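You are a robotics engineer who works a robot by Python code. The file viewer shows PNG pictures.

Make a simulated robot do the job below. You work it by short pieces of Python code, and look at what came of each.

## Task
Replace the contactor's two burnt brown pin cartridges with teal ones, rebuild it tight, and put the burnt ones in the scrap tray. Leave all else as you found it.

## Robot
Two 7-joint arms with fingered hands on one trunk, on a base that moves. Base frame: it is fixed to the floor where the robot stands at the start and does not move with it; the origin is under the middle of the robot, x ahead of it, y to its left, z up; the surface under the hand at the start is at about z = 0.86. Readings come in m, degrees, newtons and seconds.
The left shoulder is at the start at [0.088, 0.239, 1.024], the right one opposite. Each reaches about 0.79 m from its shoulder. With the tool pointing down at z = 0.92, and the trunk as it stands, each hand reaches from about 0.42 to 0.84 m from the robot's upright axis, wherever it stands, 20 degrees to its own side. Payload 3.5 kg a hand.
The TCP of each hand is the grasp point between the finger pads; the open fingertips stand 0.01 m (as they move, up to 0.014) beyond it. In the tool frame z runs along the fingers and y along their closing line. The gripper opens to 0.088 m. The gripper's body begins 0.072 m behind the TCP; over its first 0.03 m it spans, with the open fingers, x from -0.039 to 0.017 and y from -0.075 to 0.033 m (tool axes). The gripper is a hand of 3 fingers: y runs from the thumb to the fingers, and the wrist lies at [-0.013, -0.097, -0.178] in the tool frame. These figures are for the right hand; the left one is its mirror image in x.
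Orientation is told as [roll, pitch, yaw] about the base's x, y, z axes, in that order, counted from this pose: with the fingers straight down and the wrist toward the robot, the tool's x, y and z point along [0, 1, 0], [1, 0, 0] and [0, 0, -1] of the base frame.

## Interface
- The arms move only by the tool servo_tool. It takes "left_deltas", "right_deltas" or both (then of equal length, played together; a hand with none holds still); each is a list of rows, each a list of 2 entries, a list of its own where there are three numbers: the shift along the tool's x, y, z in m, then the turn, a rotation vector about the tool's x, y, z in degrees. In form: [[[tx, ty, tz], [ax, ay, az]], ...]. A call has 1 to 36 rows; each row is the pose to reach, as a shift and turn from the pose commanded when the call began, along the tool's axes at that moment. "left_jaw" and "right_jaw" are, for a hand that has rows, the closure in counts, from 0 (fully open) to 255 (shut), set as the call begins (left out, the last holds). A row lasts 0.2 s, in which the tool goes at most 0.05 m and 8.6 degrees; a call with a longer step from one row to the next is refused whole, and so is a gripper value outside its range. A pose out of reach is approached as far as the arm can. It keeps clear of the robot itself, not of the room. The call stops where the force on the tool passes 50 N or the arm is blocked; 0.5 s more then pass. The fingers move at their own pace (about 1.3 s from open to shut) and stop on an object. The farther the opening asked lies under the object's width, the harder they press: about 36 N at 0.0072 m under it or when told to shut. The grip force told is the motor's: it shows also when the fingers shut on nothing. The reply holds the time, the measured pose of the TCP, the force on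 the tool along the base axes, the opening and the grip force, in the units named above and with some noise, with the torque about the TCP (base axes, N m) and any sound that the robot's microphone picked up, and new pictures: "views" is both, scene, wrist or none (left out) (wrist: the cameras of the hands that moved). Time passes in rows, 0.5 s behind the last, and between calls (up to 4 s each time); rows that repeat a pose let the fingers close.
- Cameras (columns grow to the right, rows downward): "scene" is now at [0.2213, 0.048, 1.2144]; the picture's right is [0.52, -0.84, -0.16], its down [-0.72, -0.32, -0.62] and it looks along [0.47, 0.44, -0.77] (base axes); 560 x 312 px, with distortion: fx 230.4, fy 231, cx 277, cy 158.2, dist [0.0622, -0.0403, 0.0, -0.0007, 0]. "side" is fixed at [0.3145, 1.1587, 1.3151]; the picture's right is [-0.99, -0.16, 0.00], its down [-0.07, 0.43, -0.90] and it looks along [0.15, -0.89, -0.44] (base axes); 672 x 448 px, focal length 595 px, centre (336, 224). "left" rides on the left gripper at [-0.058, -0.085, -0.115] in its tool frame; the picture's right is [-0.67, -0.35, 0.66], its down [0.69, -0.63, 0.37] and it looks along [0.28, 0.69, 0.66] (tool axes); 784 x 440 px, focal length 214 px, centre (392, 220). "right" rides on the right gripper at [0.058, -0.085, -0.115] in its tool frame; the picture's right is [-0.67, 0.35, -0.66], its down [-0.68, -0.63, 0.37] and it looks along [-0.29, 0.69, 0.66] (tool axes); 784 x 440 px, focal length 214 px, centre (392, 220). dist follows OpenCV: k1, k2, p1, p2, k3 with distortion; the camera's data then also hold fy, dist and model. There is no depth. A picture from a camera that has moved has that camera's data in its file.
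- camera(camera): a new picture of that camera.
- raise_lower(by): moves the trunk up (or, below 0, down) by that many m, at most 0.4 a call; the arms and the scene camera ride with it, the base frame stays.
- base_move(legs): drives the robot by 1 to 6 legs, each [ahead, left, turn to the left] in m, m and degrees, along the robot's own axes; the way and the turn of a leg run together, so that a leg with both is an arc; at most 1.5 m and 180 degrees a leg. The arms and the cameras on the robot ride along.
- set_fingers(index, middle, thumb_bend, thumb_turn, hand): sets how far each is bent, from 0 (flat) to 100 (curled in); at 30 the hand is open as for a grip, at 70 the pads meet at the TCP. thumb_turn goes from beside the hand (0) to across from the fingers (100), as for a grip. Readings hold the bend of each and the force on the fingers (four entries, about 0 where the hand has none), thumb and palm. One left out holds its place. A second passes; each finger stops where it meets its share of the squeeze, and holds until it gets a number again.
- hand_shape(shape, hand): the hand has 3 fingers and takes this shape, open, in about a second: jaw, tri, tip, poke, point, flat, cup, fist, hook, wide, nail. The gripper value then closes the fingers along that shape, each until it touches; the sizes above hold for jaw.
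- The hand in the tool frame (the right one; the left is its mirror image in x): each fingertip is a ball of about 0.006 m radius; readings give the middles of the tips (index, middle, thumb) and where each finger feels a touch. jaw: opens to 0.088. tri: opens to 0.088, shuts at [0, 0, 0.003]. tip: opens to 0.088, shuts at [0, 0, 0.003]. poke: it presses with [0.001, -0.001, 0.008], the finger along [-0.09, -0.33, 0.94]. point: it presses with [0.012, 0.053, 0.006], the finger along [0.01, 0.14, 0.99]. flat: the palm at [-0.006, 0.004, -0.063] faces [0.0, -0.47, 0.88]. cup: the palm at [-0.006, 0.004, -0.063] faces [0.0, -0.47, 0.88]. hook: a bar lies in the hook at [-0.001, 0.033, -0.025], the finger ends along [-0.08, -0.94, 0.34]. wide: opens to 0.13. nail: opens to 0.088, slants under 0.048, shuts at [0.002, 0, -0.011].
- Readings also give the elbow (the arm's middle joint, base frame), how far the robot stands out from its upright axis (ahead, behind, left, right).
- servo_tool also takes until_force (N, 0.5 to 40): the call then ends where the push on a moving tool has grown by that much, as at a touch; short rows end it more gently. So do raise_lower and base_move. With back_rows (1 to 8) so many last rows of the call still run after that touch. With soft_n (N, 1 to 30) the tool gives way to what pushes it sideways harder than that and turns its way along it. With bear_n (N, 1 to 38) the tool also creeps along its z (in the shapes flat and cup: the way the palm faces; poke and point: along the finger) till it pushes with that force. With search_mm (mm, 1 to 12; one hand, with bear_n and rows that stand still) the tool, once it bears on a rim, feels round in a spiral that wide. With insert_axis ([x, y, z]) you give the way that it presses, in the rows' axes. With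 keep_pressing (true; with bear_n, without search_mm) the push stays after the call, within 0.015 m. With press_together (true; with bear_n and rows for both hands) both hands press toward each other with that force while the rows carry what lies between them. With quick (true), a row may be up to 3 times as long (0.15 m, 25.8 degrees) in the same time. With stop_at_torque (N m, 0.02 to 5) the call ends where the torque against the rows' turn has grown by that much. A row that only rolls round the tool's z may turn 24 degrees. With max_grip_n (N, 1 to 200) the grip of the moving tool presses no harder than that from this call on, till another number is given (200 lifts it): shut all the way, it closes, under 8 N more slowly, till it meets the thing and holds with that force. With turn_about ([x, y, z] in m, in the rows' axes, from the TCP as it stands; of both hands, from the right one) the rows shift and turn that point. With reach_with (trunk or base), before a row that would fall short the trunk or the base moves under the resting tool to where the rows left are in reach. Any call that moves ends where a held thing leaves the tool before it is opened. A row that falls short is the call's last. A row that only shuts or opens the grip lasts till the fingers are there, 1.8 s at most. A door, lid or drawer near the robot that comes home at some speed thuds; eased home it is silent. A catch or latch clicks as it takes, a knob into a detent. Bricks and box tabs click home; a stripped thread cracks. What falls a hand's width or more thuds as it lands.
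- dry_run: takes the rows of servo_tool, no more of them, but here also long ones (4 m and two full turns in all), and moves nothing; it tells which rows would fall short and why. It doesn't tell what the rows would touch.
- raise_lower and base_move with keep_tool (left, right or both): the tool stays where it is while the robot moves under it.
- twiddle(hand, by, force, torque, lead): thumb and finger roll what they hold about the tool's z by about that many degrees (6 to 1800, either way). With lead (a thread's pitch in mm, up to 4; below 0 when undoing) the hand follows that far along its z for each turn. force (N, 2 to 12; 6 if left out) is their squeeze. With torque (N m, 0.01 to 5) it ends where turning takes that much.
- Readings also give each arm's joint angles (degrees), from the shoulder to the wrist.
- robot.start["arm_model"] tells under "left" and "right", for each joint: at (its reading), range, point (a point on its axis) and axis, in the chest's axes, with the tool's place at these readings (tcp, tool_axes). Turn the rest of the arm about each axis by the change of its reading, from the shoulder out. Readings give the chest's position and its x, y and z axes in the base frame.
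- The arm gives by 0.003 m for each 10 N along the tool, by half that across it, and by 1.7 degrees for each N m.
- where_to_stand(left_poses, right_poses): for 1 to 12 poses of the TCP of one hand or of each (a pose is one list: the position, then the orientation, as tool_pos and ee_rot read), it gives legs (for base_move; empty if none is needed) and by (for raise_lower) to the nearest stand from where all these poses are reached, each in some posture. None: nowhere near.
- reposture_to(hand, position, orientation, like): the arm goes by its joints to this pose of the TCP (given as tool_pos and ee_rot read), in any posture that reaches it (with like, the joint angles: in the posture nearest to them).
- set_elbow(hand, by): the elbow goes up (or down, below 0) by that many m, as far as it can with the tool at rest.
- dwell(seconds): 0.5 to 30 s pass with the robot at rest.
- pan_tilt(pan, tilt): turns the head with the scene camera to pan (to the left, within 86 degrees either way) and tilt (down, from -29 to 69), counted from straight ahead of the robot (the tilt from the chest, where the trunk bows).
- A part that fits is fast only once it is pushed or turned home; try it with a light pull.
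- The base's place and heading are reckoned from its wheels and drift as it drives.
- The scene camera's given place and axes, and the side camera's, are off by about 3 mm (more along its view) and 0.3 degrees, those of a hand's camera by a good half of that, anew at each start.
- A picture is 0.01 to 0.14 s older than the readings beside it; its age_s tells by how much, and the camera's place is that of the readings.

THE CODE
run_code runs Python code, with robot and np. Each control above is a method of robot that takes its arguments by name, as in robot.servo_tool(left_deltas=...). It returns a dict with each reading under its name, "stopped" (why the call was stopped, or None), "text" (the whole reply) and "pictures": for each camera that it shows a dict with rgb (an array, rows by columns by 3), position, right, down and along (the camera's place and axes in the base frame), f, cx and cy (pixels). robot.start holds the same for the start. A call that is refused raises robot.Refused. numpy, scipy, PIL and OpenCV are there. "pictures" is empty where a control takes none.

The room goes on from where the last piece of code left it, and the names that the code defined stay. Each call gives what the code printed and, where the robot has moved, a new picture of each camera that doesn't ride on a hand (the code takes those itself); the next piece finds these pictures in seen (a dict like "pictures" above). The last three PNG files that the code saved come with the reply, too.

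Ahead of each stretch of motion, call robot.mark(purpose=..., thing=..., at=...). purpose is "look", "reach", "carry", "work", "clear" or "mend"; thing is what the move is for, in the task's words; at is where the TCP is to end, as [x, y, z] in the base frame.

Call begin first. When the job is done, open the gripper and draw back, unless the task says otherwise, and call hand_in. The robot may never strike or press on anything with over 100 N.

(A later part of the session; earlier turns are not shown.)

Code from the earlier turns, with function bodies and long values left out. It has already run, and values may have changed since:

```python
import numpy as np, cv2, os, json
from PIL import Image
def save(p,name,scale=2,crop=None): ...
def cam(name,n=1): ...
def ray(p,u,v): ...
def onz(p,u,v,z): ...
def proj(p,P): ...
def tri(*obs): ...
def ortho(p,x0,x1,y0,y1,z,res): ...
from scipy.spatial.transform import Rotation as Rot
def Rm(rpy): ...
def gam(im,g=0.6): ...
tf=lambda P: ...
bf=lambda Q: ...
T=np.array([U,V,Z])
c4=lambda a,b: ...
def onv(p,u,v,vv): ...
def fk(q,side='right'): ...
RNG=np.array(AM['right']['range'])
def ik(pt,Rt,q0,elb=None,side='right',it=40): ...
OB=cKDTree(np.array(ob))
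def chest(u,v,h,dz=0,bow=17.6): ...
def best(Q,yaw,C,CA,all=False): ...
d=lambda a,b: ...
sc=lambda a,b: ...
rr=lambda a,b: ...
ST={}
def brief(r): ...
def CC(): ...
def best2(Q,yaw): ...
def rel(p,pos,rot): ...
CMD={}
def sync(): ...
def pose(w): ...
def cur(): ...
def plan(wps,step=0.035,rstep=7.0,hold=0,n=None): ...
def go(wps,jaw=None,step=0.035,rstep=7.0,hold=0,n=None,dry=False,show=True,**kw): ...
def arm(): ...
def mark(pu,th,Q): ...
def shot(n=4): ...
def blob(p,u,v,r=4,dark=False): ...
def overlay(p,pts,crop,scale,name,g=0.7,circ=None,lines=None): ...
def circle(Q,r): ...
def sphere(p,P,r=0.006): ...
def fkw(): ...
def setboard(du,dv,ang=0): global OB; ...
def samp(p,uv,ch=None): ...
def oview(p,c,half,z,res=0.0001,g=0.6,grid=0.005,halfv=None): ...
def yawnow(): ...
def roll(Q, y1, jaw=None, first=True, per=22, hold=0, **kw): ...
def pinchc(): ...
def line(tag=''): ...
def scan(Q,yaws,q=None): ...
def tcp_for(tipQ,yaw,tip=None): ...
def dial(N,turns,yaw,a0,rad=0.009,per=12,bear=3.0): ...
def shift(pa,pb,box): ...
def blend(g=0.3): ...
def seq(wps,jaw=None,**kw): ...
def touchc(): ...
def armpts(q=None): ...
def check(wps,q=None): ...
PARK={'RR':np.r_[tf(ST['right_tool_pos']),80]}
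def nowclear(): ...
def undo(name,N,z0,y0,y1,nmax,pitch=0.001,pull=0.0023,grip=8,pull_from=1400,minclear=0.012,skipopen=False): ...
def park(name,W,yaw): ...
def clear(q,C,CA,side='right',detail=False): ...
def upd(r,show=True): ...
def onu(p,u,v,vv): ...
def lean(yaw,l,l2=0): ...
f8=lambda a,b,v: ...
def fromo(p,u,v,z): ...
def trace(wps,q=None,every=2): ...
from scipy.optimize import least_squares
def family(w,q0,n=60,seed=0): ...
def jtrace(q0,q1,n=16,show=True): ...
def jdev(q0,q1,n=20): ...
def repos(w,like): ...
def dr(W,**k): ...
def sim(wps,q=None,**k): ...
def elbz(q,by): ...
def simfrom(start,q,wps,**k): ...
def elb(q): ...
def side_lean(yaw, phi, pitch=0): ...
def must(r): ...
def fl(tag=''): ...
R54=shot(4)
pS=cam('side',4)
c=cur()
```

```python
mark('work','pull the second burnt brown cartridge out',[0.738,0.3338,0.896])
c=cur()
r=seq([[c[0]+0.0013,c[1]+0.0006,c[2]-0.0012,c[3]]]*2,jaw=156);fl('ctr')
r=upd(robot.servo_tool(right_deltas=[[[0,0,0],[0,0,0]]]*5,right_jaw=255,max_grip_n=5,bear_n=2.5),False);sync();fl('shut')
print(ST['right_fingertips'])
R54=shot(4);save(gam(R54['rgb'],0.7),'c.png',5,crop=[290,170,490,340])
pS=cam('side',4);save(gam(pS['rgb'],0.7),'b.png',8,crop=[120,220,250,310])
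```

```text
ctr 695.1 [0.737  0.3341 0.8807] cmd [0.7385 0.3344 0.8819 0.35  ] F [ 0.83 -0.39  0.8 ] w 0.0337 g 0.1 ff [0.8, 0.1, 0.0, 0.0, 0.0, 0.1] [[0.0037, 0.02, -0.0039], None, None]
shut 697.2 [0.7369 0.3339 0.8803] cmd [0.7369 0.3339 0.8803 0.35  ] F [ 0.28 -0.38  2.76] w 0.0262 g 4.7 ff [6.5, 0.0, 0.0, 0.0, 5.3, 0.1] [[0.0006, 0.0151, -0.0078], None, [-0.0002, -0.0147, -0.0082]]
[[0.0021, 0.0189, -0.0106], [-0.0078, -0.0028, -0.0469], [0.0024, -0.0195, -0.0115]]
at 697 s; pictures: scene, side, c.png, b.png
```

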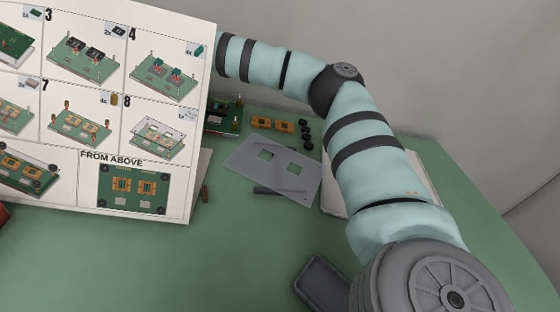

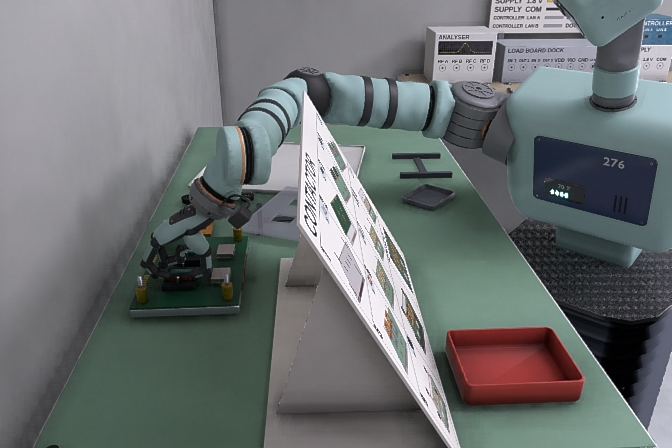

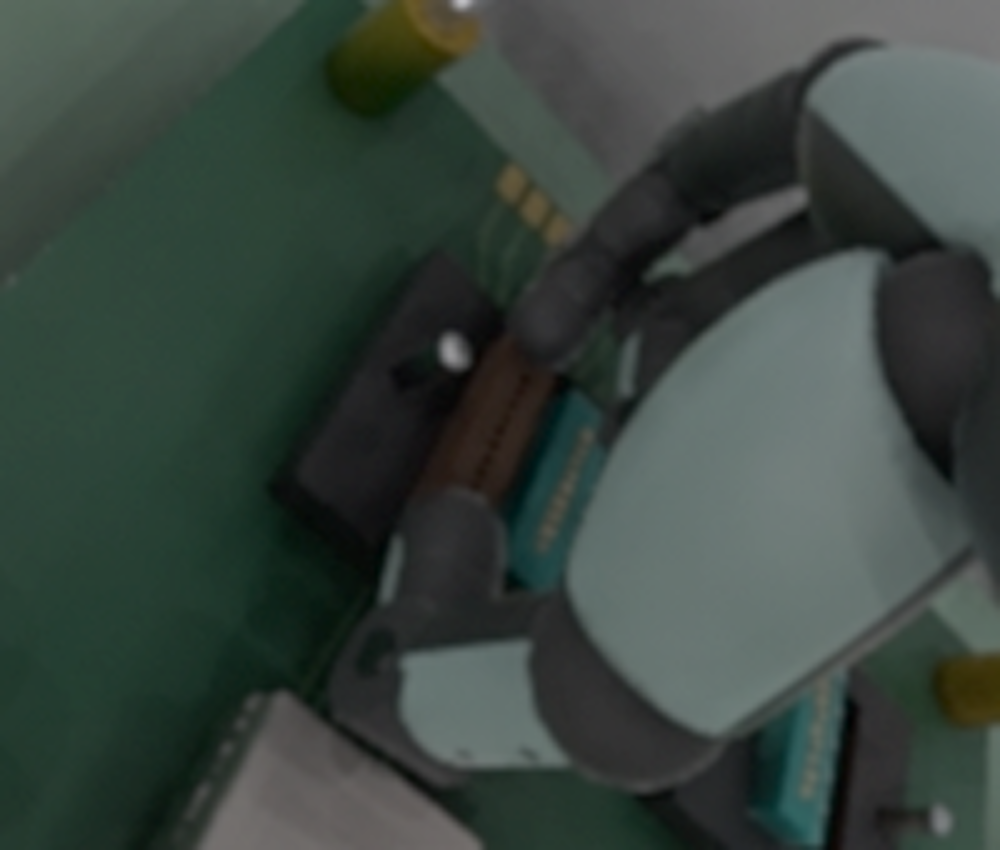

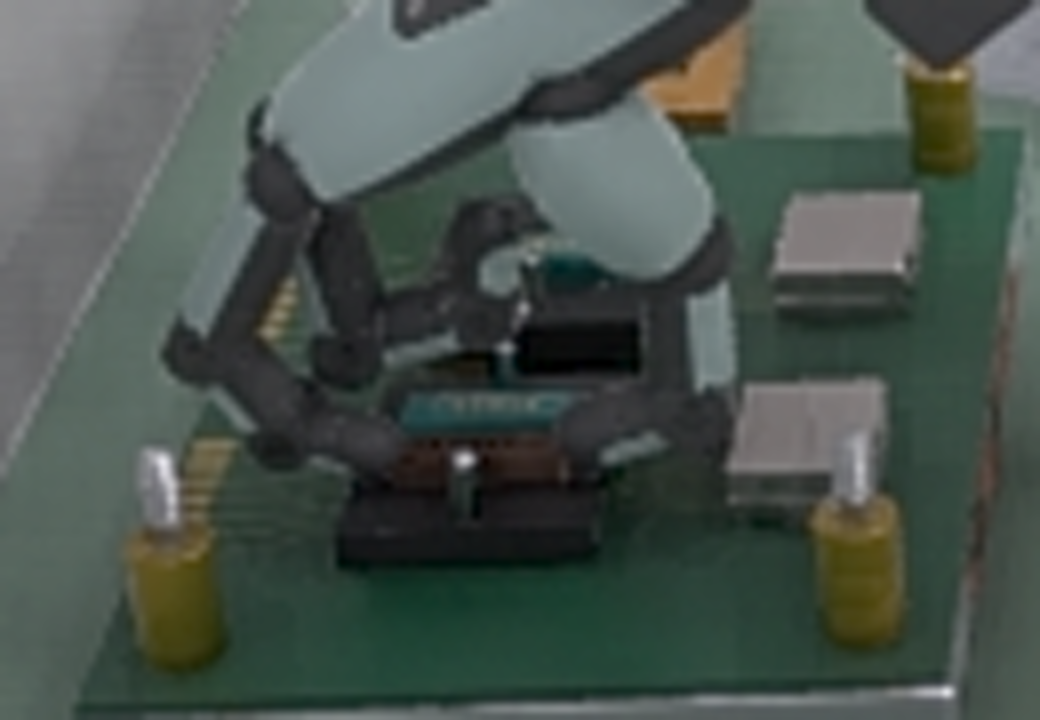

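```python
c=cur()
r=must(seq([[c[0]+0.0002,c[1],c[2]+0.001*k,c[3]] for k in (1,2,3,4,5,5,5)],jaw=255,max_grip_n=5));fl('5mm')
R55=shot(4);save(gam(R55['rgb'],0.7),'c.png',5,crop=[290,170,490,340])
pS=cam('side',4);save(gam(pS['rgb'],0.7),'b.png',8,crop=[120,220,250,310])
```

```text
5mm 698.6 [0.7377 0.3341 0.8844] cmd [0.7371 0.3339 0.8853 0.35  ] F [-0.52  0.32  0.1 ] w 0.0256 g 4.8 ff [4.2, 0.0, 0.0, 0.0, 4.2, 0.1] [[0.0015, 0.0153, -0.0074], None, [0.0002, -0.0146, -0.007]]
at 699 s; pictures: scene, side, c.png, b.png
```

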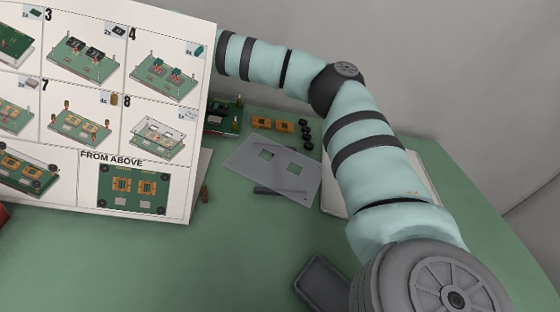

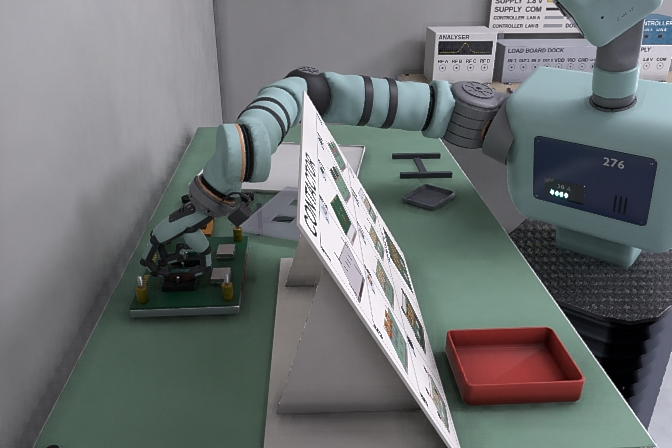

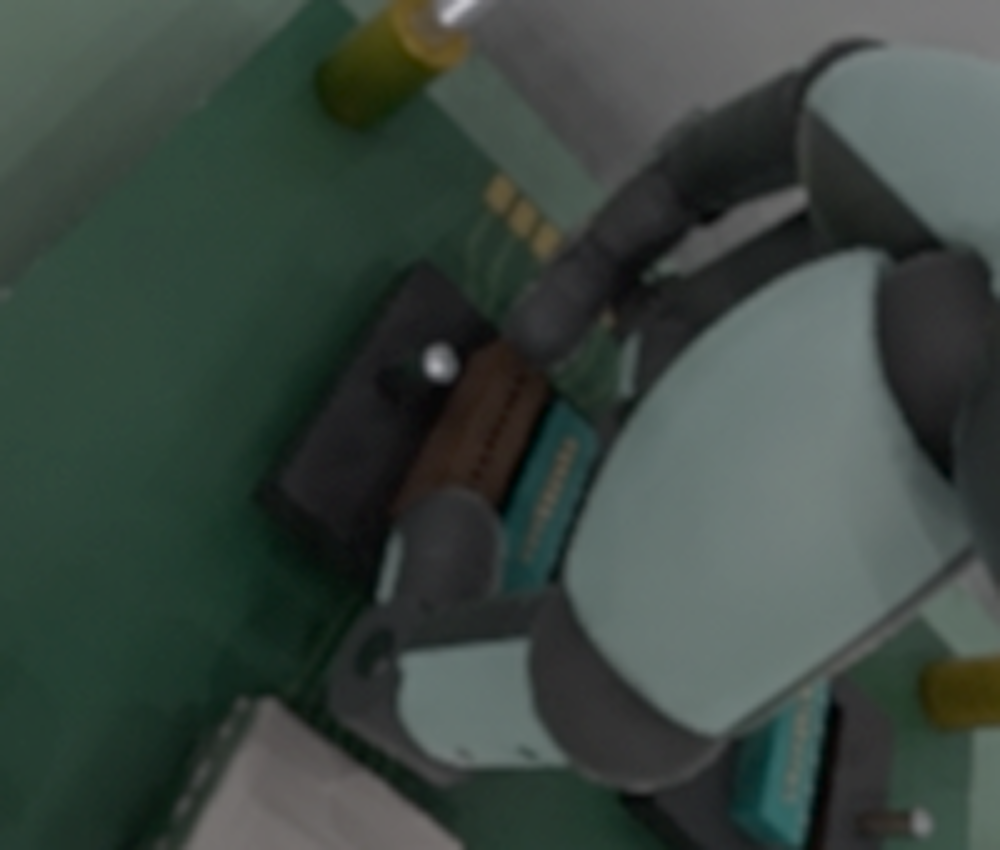

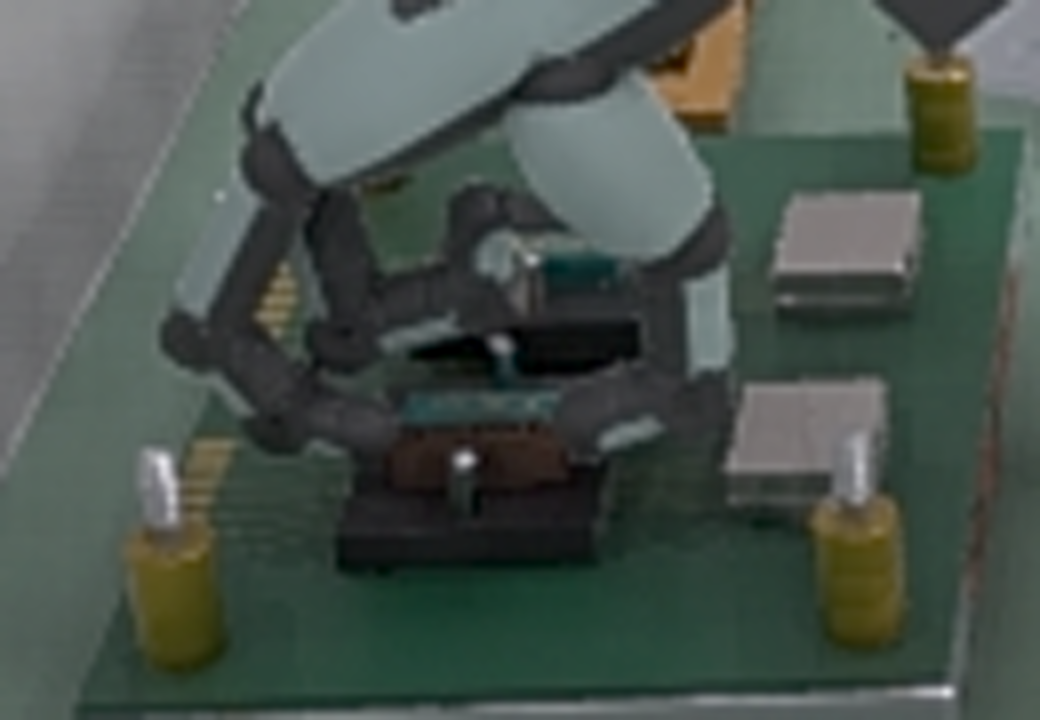

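```python
for px in [(445,328),(505,265),(650,330),(620,415)]: print('cover',tf(onz(seen['scene'],px[0]/2,px[1]/2,0.876)).round(3))
def clearS(q,C,CA,side,detail=False):
    s=1 if side=='right' else -1
    p,R,pts,axs=fk(q,side); P=tf(C+pts@CA.T); Rw=T@CA@R; pw=tf(C+CA@p);m=np.array([s,1,1])
    L=lambda *a: pw+Rw@(m*a)
    segs=[('upper',P[1],P[3],.048,.048),('fore',P[3],P[4],.048,.04),('fore2',P[4],P[5],.04,.038),('disc',P[5],P[5],.048,.048),('wrist',P[5],P[6],.04,.036),('cam',P[6],L(0.062,-0.095,-0.125),.02,.02),('palm',P[6],L(-0.005,0,-0.08),.035,.028),('knuck',L(-0.003,0.027,-0.06),L(0,0.027,-0.01),.016,.01),('thumb',L(0,-0.04,-0.09),L(0,-0.03,-0.01),.018,.01)]
    out={}
    for n,a,b,r1,r2 in segs:
        t=np.linspace(0,1,12);X=a+t[:,None]*(b-a);r=r1+t*(r2-r1)
        d=OB.query(X)[0]-r
        out[n]=min(d.min(),(X[:,2]-r-0.865).min() if n in('upper','fore','fore2','disc','cam') else 1)
    return out if detail else min(out.values())
def poseL(w):
    w=list(w)+[0,0][:6-len(w)] if len(w)<6 else list(w)
    return pose(w)
def familyS(w,q0,side,n=20,seed=0):
    C,CA=CC();p1,R1=pose(w);pt=CA.T@(p1-C);Rt=CA.T@R1;rng=np.random.default_rng(seed);out=[]
    for i in range(n):
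        qi=np.clip(np.array(q0)+rng.normal(0,1,7)*[50,30,50,10,30,30,30],RNG[:,0]+2,RNG[:,1]-2)
        def f(q):
            p,R,_,_=fk(q,side);return np.r_[pt-p,0.3*Rot.from_matrix(Rt@R.T).as_rotvec(),1e-6*(q-qi)]
        s=least_squares(f,qi,bounds=(RNG[:,0]+1,RNG[:,1]-1),max_nfev=40)
        if np.linalg.norm(s.fun[:6])<1e-3:
            dd=clearS(s.x,C,CA,side,True);k=min(dd,key=dd.get);P=tf(C+fk(s.x,side)[2]@CA.T);out.append((P[3][2],s.x.round(),P[3].round(3),k,round(dd[k],3)))
    out.sort(key=lambda a:a[0]);return out
C,CA=CC();p,R,pts,_=fk(ST['left_joint angles'],'left');print(C+CA@p,ST['left_tool_pos'],(CA@R).round(2),Rm(ST['left_ee_rot']).round(2),tf(C+pts@CA.T).round(3))
for w in ([0.4683,0.2347,0.868]+side_lean(17,15),[0.51,0.185,0.868,-5],[0.51,0.185,0.868,-30],[0.325,0.53,0.872,17]):
    o=familyS(w,[100,40,-60,80,100,-100,90],'left',n=12);print(np.round(w,3))
    for a in o[::3]: print('    ',*a[1:])
for y in (85,60):
    W=[[0.737,0.334,0.915,0],[0.73,0.26,0.932,2],[0.69,0.17,0.932,25],[0.59,0.16,0.915,y*0.75],[0.51,0.185,0.882,y]]
    Q,wc,we,N=sim(W,step=0.025);print(y,N,round(wc,3),round(we,3),Q[:,1].max().round(),Q[-1].round(),elb(Q[-1]))
```

```text
cover [0.543 0.214 0.876]
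cover [0.67  0.159 0.876]
cover [ 0.593 -0.022  0.876]
cover [0.461 0.034 0.876]
[-0.2231  0.5486  1.1223] [-0.2221, 0.5505, 1.1198] [[-0.87  0.5   0.  ]
 [ 0.5   0.87  0.  ]
 [-0.    0.   -1.  ]] [[-0.87  0.5  -0.  ]
 [ 0.5   0.87 -0.  ]
 [ 0.   -0.   -1.  ]] [[-0.06   0.273  1.01 ]
 [-0.116  0.31   1.018]
 [-0.191  0.359  1.03 ]
 [-0.356  0.484  1.082]
 [-0.308  0.509  1.162]
 [-0.172  0.522  1.3  ]
 [-0.15   0.546  1.256]]
[ 0.468  0.235  0.868 17.    14.372  4.34 ]
     [ 108.   -8.  -62.   76.   82. -124.  104.] [0.207 0.395 0.993] palm 0.003
     [ 123.   -3.  -78.   77.   93. -105.  105.] [0.206 0.399 1.069] palm 0.003
     [ 124.   -2.  -79.   77.   94. -104.  105.] [0.206 0.398 1.073] palm 0.003
     [131.  -1. -85.  77.  98. -96. 104.] [0.203 0.389 1.102] palm 0.003
[ 0.51   0.185  0.868 -5.   ]
     [100. -13. -49.  68.  69. -98.  67.] [0.204 0.38  0.956] palm 0.017
     [116.  -4. -70.  69.  85. -79.  72.] [0.207 0.405 1.034] palm 0.017
     [119.  -3. -74.  69.  87. -75.  72.] [0.207 0.405 1.049] palm 0.017
     [129.  -1. -86.  69.  96. -62.  72.] [0.203 0.394 1.095] palm 0.017
[  0.51    0.185   0.868 -30.   ]
     [ 92. -20. -33.  64.  69. -99.  30.] [0.197 0.356 0.925] palm -0.005
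     [113.  -3. -67.  65.  96. -70.  34.] [0.204 0.417 1.022] palm -0.005
     [116.  -1. -72.  65. 100. -64.  33.] [0.204 0.418 1.041] palm -0.005
     [120.  -0. -76.  65. 103. -60.  33.] [0.203 0.417 1.055] palm -0.005
[ 0.325  0.53   0.872 17.   ]
     [  66.   27.  -20.  113.   88. -132.   73.] [0.025 0.557 0.851] upper -0.062
     [  78.   47.  -41.  114.   88. -103.   74.] [-0.017  0.617  0.943] upper 0.03
     [ 91.  57. -59. 115.  88. -86.  74.] [-0.031  0.63   1.012] knuck 0.056
     [104.  61. -76. 115.  87. -72.  75.] [-0.034  0.628  1.069] knuck 0.056
85 22 0.027 0.0 123.0 [ 99. 120. -84. 137. 116. -46.  11.] [ 0.458 -0.188  1.118]
60 20 0.027 0.032 123.0 [ 96. 120. -79. 141.  91. -55.  61.] [ 0.458 -0.186  1.122]
at 699 s; pictures: none, as the robot has not moved
```

```python
CL={'p':np.array(ST['left_tool_pos'],float),'R':Rm(ST['left_ee_rot'])}
def planL(wps,**k):
    sv=dict(CMD);CMD.update(CL)
    try: return plan(wps,**k)
    finally: CMD.update(sv)
def drL(W,**k):
    rows,_,_=planL(W,**k);t=robot.dry_run(left_deltas=rows[:36])['text'];return len(rows),t.split('\n')[0][:330]
pre=[[0.12,0.52,1.08,35],[0.30,0.33,1.02,22]]
print(drL(pre+[[0.44,0.20,0.93]+side_lean(17,15),[0.4683,0.2347,0.868]+side_lean(17,15)],step=0.045,rstep=8))
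print(drL(pre+[[0.45,0.18,0.93,0],[0.51,0.185,0.868,-5]],step=0.045,rstep=8))
```

```text
(24, 'left hand would fall short: row 12, 13, 14, 15, 16, 17, 18, 19, 20, 21, 22, 23, 24 (row 12: joint 2 at its end (1 is at the shoulder); short by 0.011 m and 1.0 degrees; the last pose is in reach with the trunk moved by 0.05 m; with reach_with the robot looks for a place from which the rows are in reach)')
(23, 'left hand would fall short: row 11, 12, 13, 14, 15, 16, 17, 18, 19, 20, 21, 22, 23 (row 11: joint 2 at its end (1 is at the shoulder); short by 0.005 m and 0.0 degrees; the last pose is in reach with the trunk moved by 0.05 m; with reach_with the robot looks for a place from which the rows are in reach)')
at 699 s; pictures: scene, side
```

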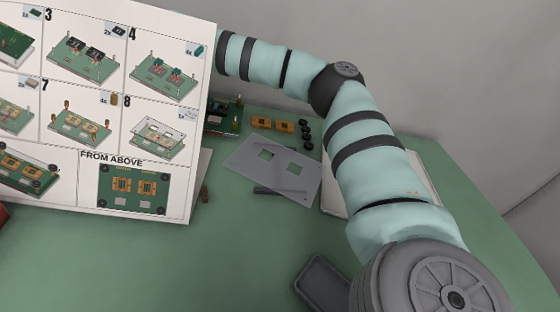

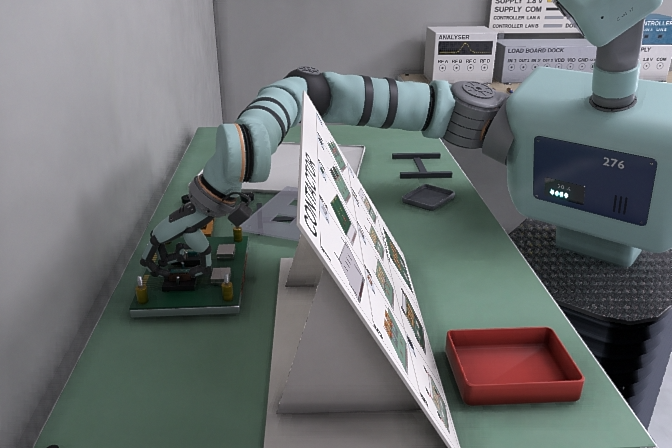

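```python
c=cur()
for y in (-55,-40):
    W=[[c[0],c[1],0.900,0.3],[0.737,0.33,0.918,0],[0.735,0.25,0.93,-5],[0.71,0.14,0.915,y*0.7],[0.688,0.078,0.875,y]]
    Q,wc,we,N=sim(W,step=0.022);print(y,N,round(wc,3),round(we,3),Q[:,1].max().round(),Q[-1].round(),elb(Q[-1]),dr(W,step=0.022))
    for W2 in ([[0.69,0.06,0.92,y],[0.71,-0.12,0.92,-62],[0.72,-0.214,0.88,-65]],[[0.69,0.06,0.92,y],[0.69,-0.12,0.92,-70],[0.676,-0.246,0.88,-80]]):
        Q2,wc,we,N=simfrom(W[-1],Q[-1],W2);print('   ',N,round(wc,3),round(we,3),Q2[-1].round(),elb(Q2[-1]))
```

```text
-55 18 0.03 0.024 102.0 [ 111.  102. -100.  108.  119. -126.  169.] [ 0.516 -0.111  1.11 ] (18, 'every row is in reach')
    12 0.08 0.023 [ 117.  103. -102.  108.  122. -130.  169.] [ 0.511 -0.117  1.116]
    13 0.08 0.023 [ 117.  103. -102.  108.  122. -130.  169.] [ 0.511 -0.117  1.116]
-40 18 0.03 0.0 106.0 [ 102.  106.  -89.  114.  108. -116.  156.] [ 0.505 -0.133  1.107] (18, 'every row is in reach')
    12 0.084 0.0 [ 105.  134. -104.   95.   98.  -99.  129.] [ 0.404 -0.235  1.106]
    13 0.089 0.0 [ 105.  139. -105.   98.  105. -110.  144.] [ 0.38  -0.248  1.105]
at 699 s; pictures: scene, side
```

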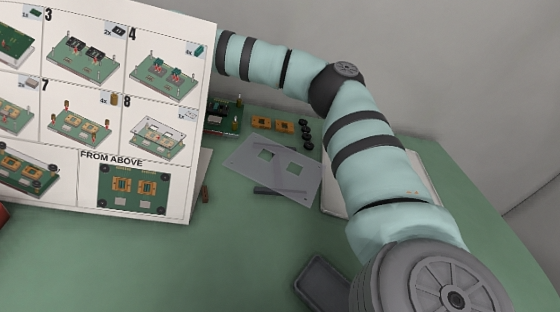

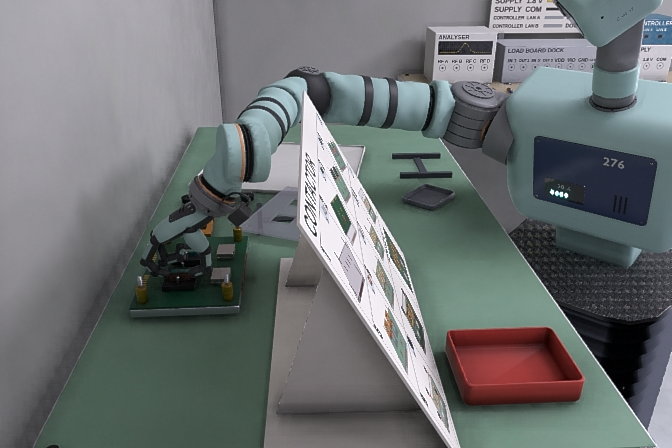

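```python
for px in [(325,125),(418,152),(465,250),(321,208)]: print('mat',tf(onz(seen['scene'],px[0],px[1],0.868)).round(3))
c=cur()
mark('work','pull the second burnt brown cartridge out',[c[0],c[1],0.90])
must(seq([[c[0],c[1],c[2]+z,c[3]] for z in (0.0015,0.003,0.005,0.0075,0.011,0.015)],jaw=255,max_grip_n=5));fl('out')
W=[[0.737,0.33,0.918,0],[0.735,0.25,0.928,-4],[0.715,0.10,0.905,-22],[0.68,-0.04,0.893,-40],[0.66,-0.11,0.876,-45]]
Q,wc,we,N=sim(W,step=0.025);print(N,round(wc,3),round(we,3),Q[:,1].max().round(),Q[-1].round(),elb(Q[-1]),dr(W,step=0.025))
assert wc>0.02 and we<0.002 and ST['right_gripper_width']>0.022 and abs(tf(ST['right_ft_force'])[2])<1.5
mark('carry','second burnt brown cartridge, aside onto the mat',[0.66,-0.11,0.869])
must(go(W,jaw=255,max_grip_n=5,step=0.025));fl()
R56=shot(3);save(gam(R56['rgb'],0.8),'c.png',2)
```

```text
mat [ 0.787 -0.062  0.868]
mat [ 0.735 -0.359  0.868]
mat [ 0.415 -0.293  0.868]
mat [0.47  0.007 0.868]
out 700.2 [0.7389 0.3352 0.8991] cmd [0.7371 0.3339 0.9003 0.35  ] F [-0.09 -0.39 -0.6 ] w 0.0256 g 4.9 ff [4.1, 0.0, 0.0, 0.0, 4.3, 0.1] [[0.0012, 0.0149, -0.0082], None, [-0.0007, -0.0147, -0.006]]
24 0.03 0.0 138.0 [ 96. 138. -94. 122.  96. -95. 132.] [ 0.38  -0.241  1.126] (24, 'every row is in reach')
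t 705.6 uvz [ 0.6595 -0.1095  0.8756] rot -0.1 0.3 -45.1 F [ 0.   0.1 -0.2] tq [0.01, 0.01, -0.05] w 0.0253 g 5.4 ff [3.9, 0.0, 0.1, 0.1, 3.7, 0.1]
    {"right joints allow a turn about the tool's z of": [30.0, -20.0]}
    q [95.8, 138.7, -93.7, 122.5, 96.3, -95.7, 131.8] elbow [ 0.376 -0.243  1.127] clear upper 0.095 trunk -0.109
 705.6 [ 0.6595 -0.1095  0.8756] cmd [  0.66   -0.11    0.876 -45.   ] F [ 0.02  0.1  -0.2 ] w 0.0253 g 5.4 ff [3.9, 0.0, 0.1, 0.1, 3.7, 0.1] [[-0.0018, 0.0149, -0.0057], None, [-0.0016, -0.0151, -0.0066]]
at 706 s; pictures: scene, side, c.png
```

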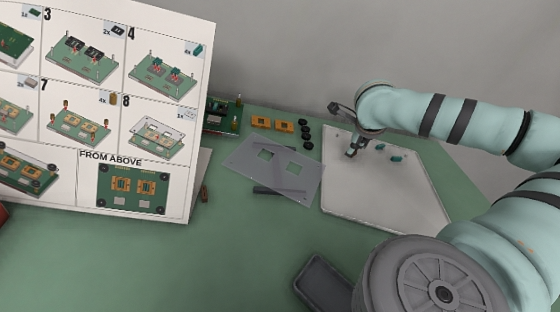

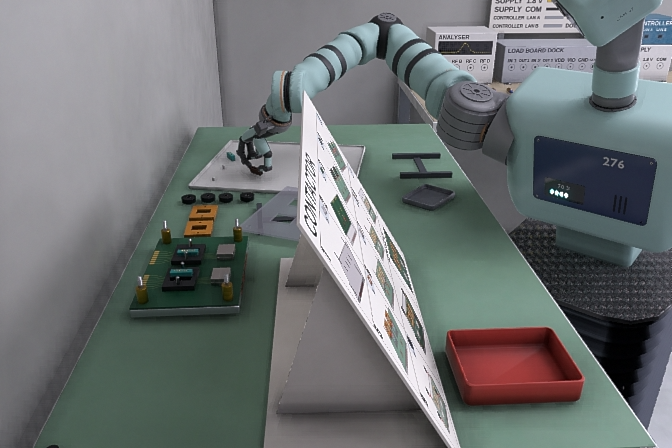

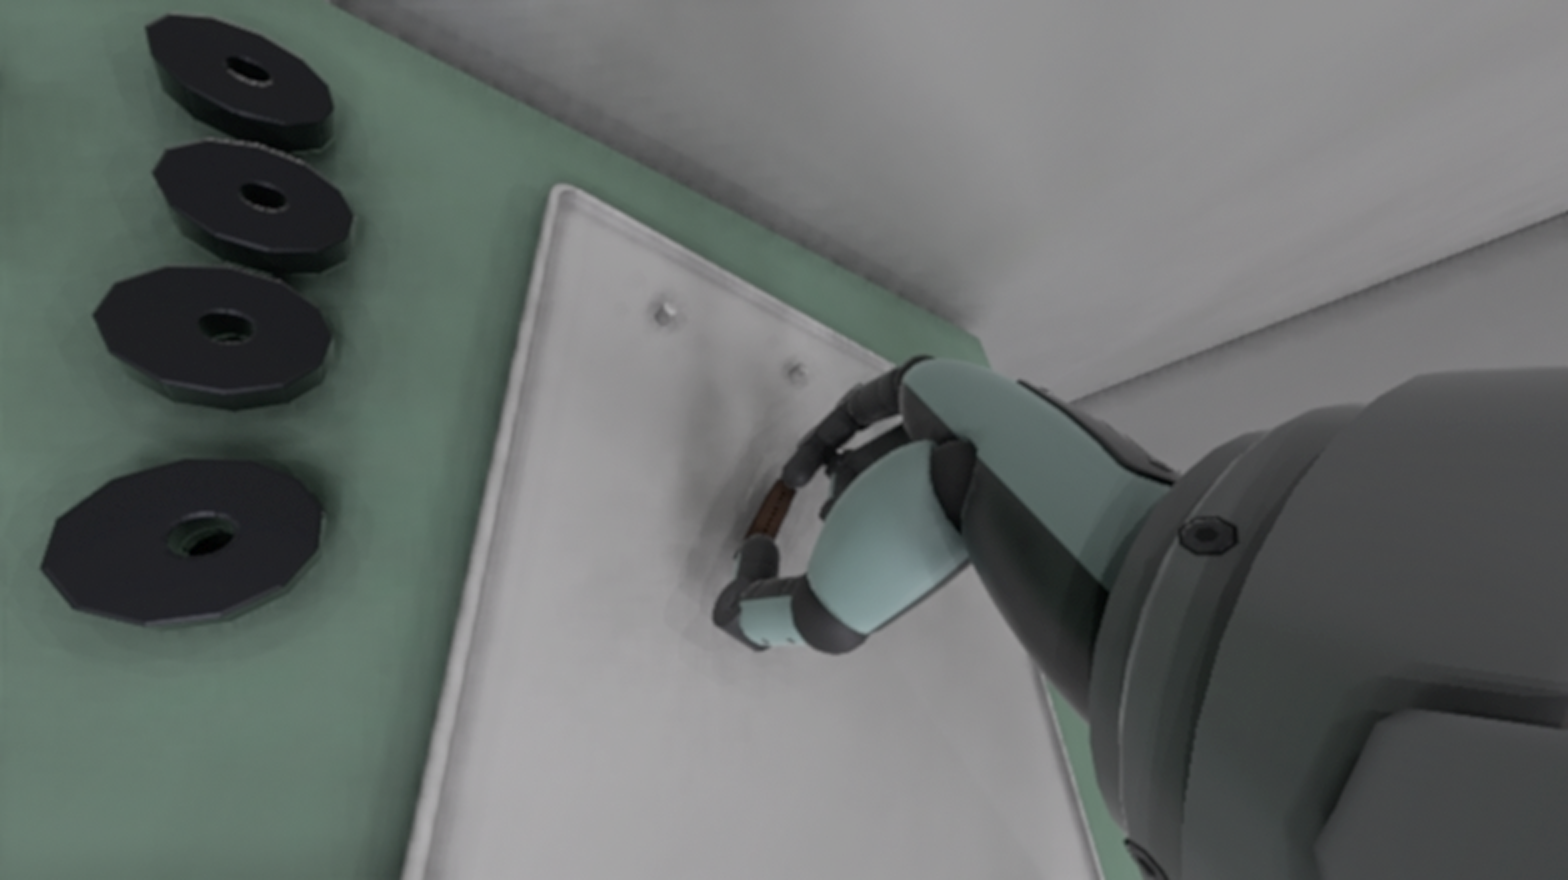

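```python
r=go([0.66,-0.11,0.863,-45],n=7,until_force=1.5);fl()
c=cur();PARK['B2']=c.copy()
mark('clear','second burnt brown cartridge',[0.665,-0.12,0.895])
must(seq([None,None,[c[0],c[1],c[2]+0.003,c[3]],[c[0],c[1],c[2]+0.012,c[3]],[c[0]+0.002,c[1]-0.004,c[2]+0.025,c[3]]],jaw=145));fl()
R57=shot(3);save(gam(R57['rgb'],0.8),'c.png',2)
```

```text
STOPPED: stopped in row 4 (right hand): the force on the tool changed by as much as was asked; the commanded pose now lies on the row's line, as far along as the tool got
t 707.0 uvz [ 0.6594 -0.1107  0.8717] rot -0.1 0.2 -45.0 F [0.1 0.3 0.3] tq [-0.02, 0.02, 0.01] w 0.0253 g 4.9 ff [4.1, 0.0, 0.1, 0.0, 4.0, 0.0]
    {"right joints allow a turn about the tool's z of": [30.0, -30.0], 'stopped in row 4 (right hand)': "the force on the tool changed by as much as was asked; the commanded pose now lies on the row's line, as far along as the tool got"}
    q [95.4, 138.6, -94.3, 122.6, 95.5, -94.7, 131.8] elbow [ 0.376 -0.243  1.127] clear upper 0.095 trunk -0.109
 707.0 [ 0.6594 -0.1107  0.8717] cmd [  0.6594  -0.1107   0.8717 -45.05  ] F [0.07 0.29 0.3 ] w 0.0253 g 4.9 ff [4.1, 0.0, 0.1, 0.0, 4.0, 0.0] [[-0.0011, 0.0146, -0.0059], None, [-0.0008, -0.0147, -0.0068]]
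 709.8 [ 0.6608 -0.1135  0.895 ] cmd [  0.6614  -0.1147   0.8967 -45.05  ] F [-0.43 -0.52  0.2 ] w 0.0384 g 0.1 ff [0.0, 0.0, 0.0, 0.0, 0.1, 0.0] None
at 710 s; pictures: scene, side, c.png
```

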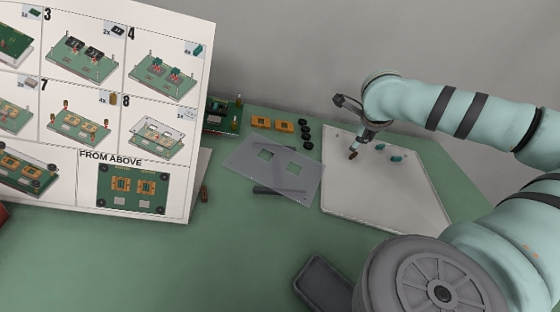

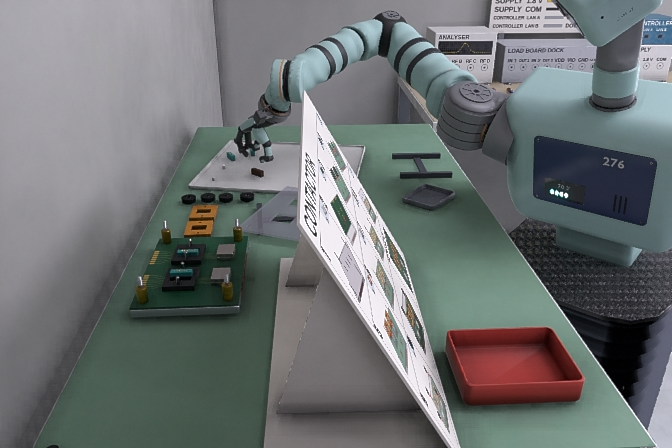

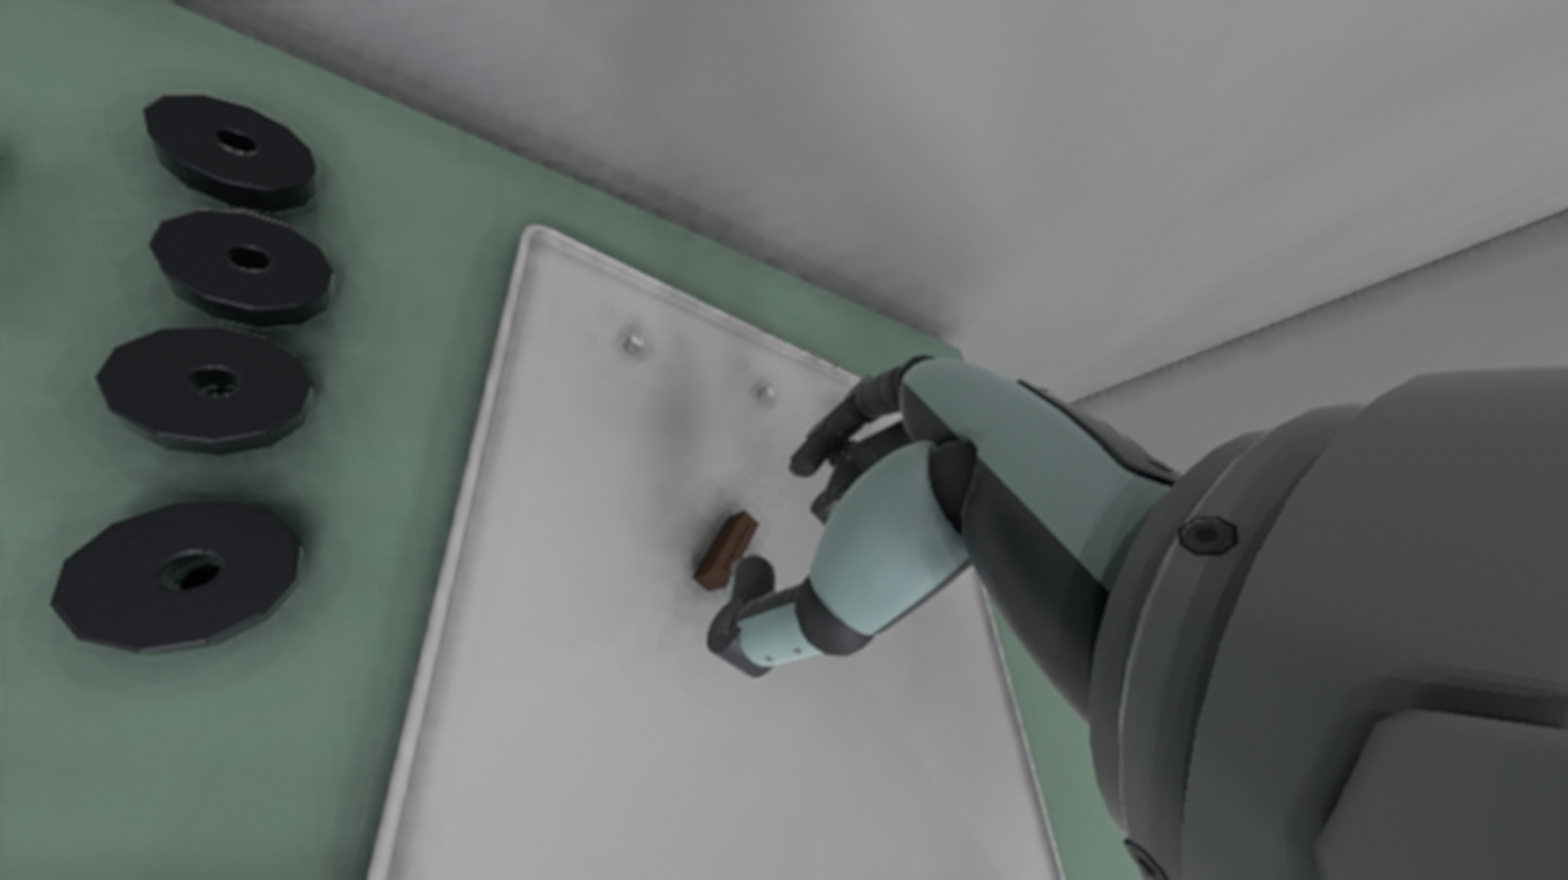

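```python
mark('reach','teal cartridge',[0.720,-0.214,0.879])
upd(robot.hand_shape(shape='tip',hand='right'),False)
W=[[0.70,-0.18,0.905,-58],[0.72,-0.214,0.900,-65]]
Q,wc,we,N=sim(W);print(N,wc,we,Q[-1].round(),dr(W))
must(go(W,jaw=138));blend(0.5)
R58=shot(5);save(gam(R58['rgb'],0.8),'c.png',4,crop=[290,170,540,360])
im=oview(R58,[0.715,-0.22],0.035,0.878,res=0.00008,g=0.9);Image.fromarray(im).save('a.png')
print(ST['right_fingertips'])
```

```text
5 0.08401411816728223 3.974912861265294e-08 [ 93. 133. -94.  95. 103. -97. 127.] (5, 'every row is in reach')
t 712.3 uvz [ 0.7183 -0.2113  0.9004] rot 0.1 -0.1 -65.0 F [0.5 0.5 0.6] tq [-0.02, -0.01, -0.05] w 0.0357 g 0.0 ff [0.1, 0.1, 0.0, 0.1, 0.0, 0.1]
    {"right joints allow a turn about the tool's z of": [40.0, -150.0]}
    q [93.8, 134.1, -94.4, 95.6, 102.8, -97.8, 128.1] elbow [ 0.402 -0.231  1.125] clear cam 0.087 trunk -0.109
[[0.0, 0.0234, 0.003], [-0.0077, -0.0031, -0.0409], [0.0013, -0.0246, 0.0032]]
at 712 s; pictures: scene, side, c.png, a.png
```

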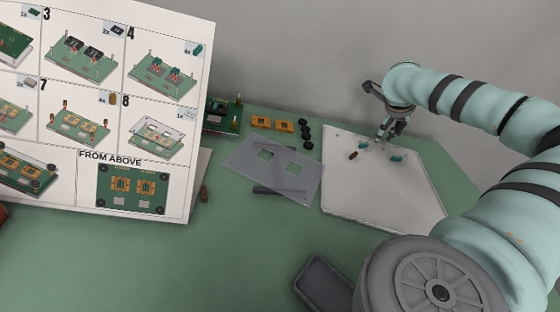

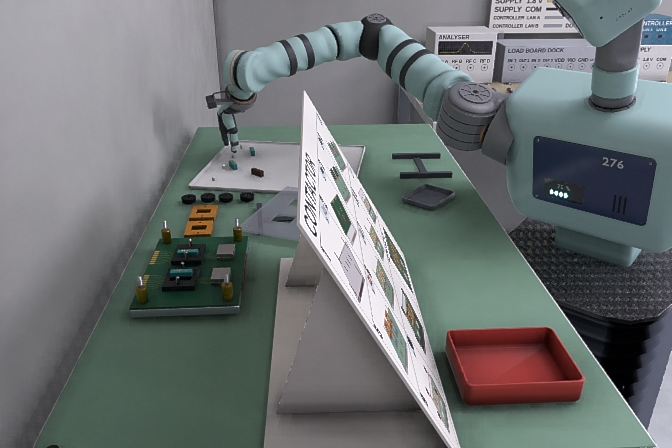

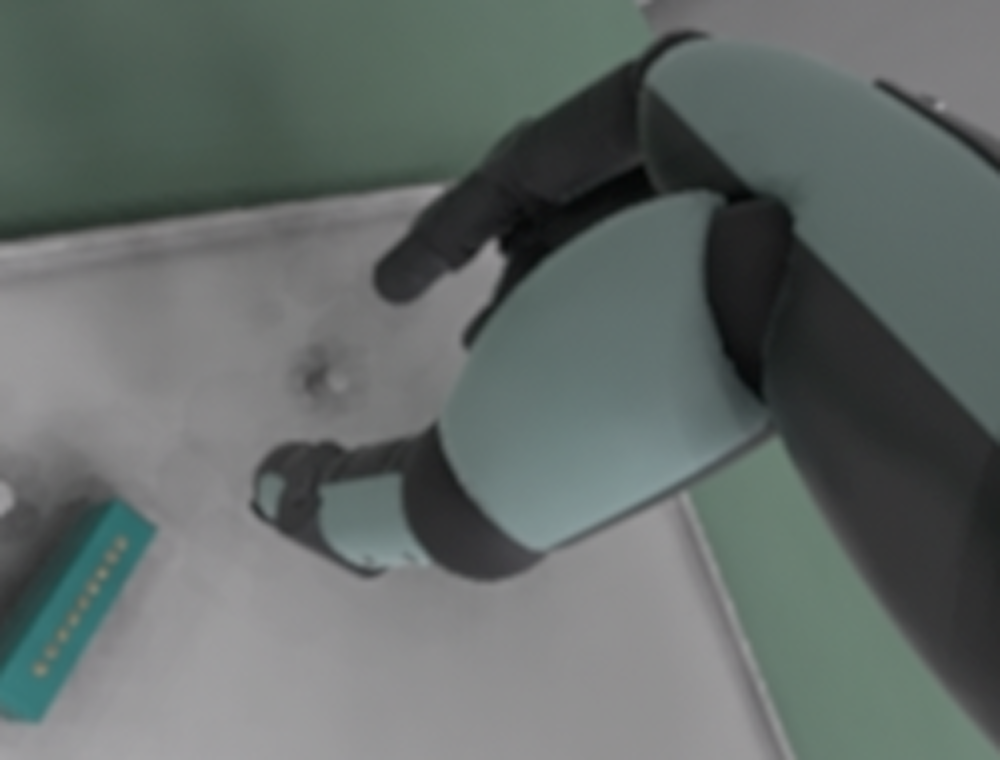

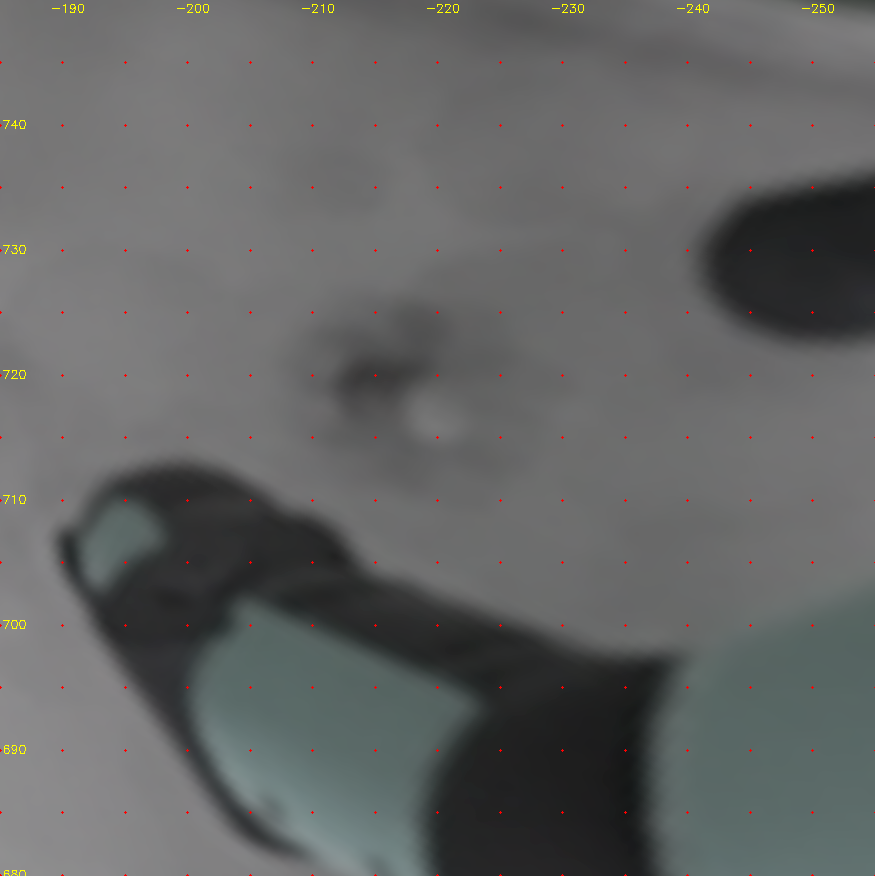

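```python
pS2=cam('side',5);pC2=cam('scene',4)
a=np.vstack([gam(pS['rgb'],0.9)[130:200,185:305],gam(pS2['rgb'],0.9)[130:200,185:305]]);save(a,'a.png',8)
save(gam(R58['rgb'],0.8),'c.png',2)
im=oview(R58,[0.70,-0.17],0.07,0.878,res=0.00016,g=0.9,grid=0.01);Image.fromarray(im).save('b.png')
print(ST['text'][-900:])
```

```text
_elbow: [-0.4528, 0.3951, 1.0818]
right_tool_pos: [0.7472, -0.0476, 0.9004]
right_ee_rot: [0.1, -0.1, -52.3]
right_ft_force: [0.4, 0.6, 0.6]
right_wrist_torque: [-0.02, -0.01, -0.05]
right_gripper_width: 0.0357
right_grip_force: 0.0
right_shape: tip
right_bend: [54.0, 94.0, 53.0, 100.0]
right_finger forces: [0.1, 0.1, 0.0, 0.1, 0.0, 0.1]
right_fingertips: [[0.0, 0.0234, 0.003], [-0.0077, -0.0031, -0.0409], [0.0013, -0.0246, 0.0032]]
right_joint angles: [93.8, 134.1, -94.4, 95.6, 102.8, -97.8, 128.1]
right_elbow: [0.4428, -0.137, 1.1247]
right joints allow a turn about the tool's z of: [40.0, -150.0]
trunk travel left (down, up): [-0.109, 0.346]
robot x, y, heading: [-0.0171, 0.0761, 59.9]
stands out: [0.389, 0.258, 0.602, 0.771]
chest position: [0.0137, 0.1343, 1.02]
chest axes: [[0.4763, 0.8227, -0.3105], [-0.8653, 0.5012, 0.0006], [0.1561, 0.2684, 0.9506]]
head pan, tilt: [-50.0, 30.0]
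at 712 s; pictures: a.png, c.png, b.png
```

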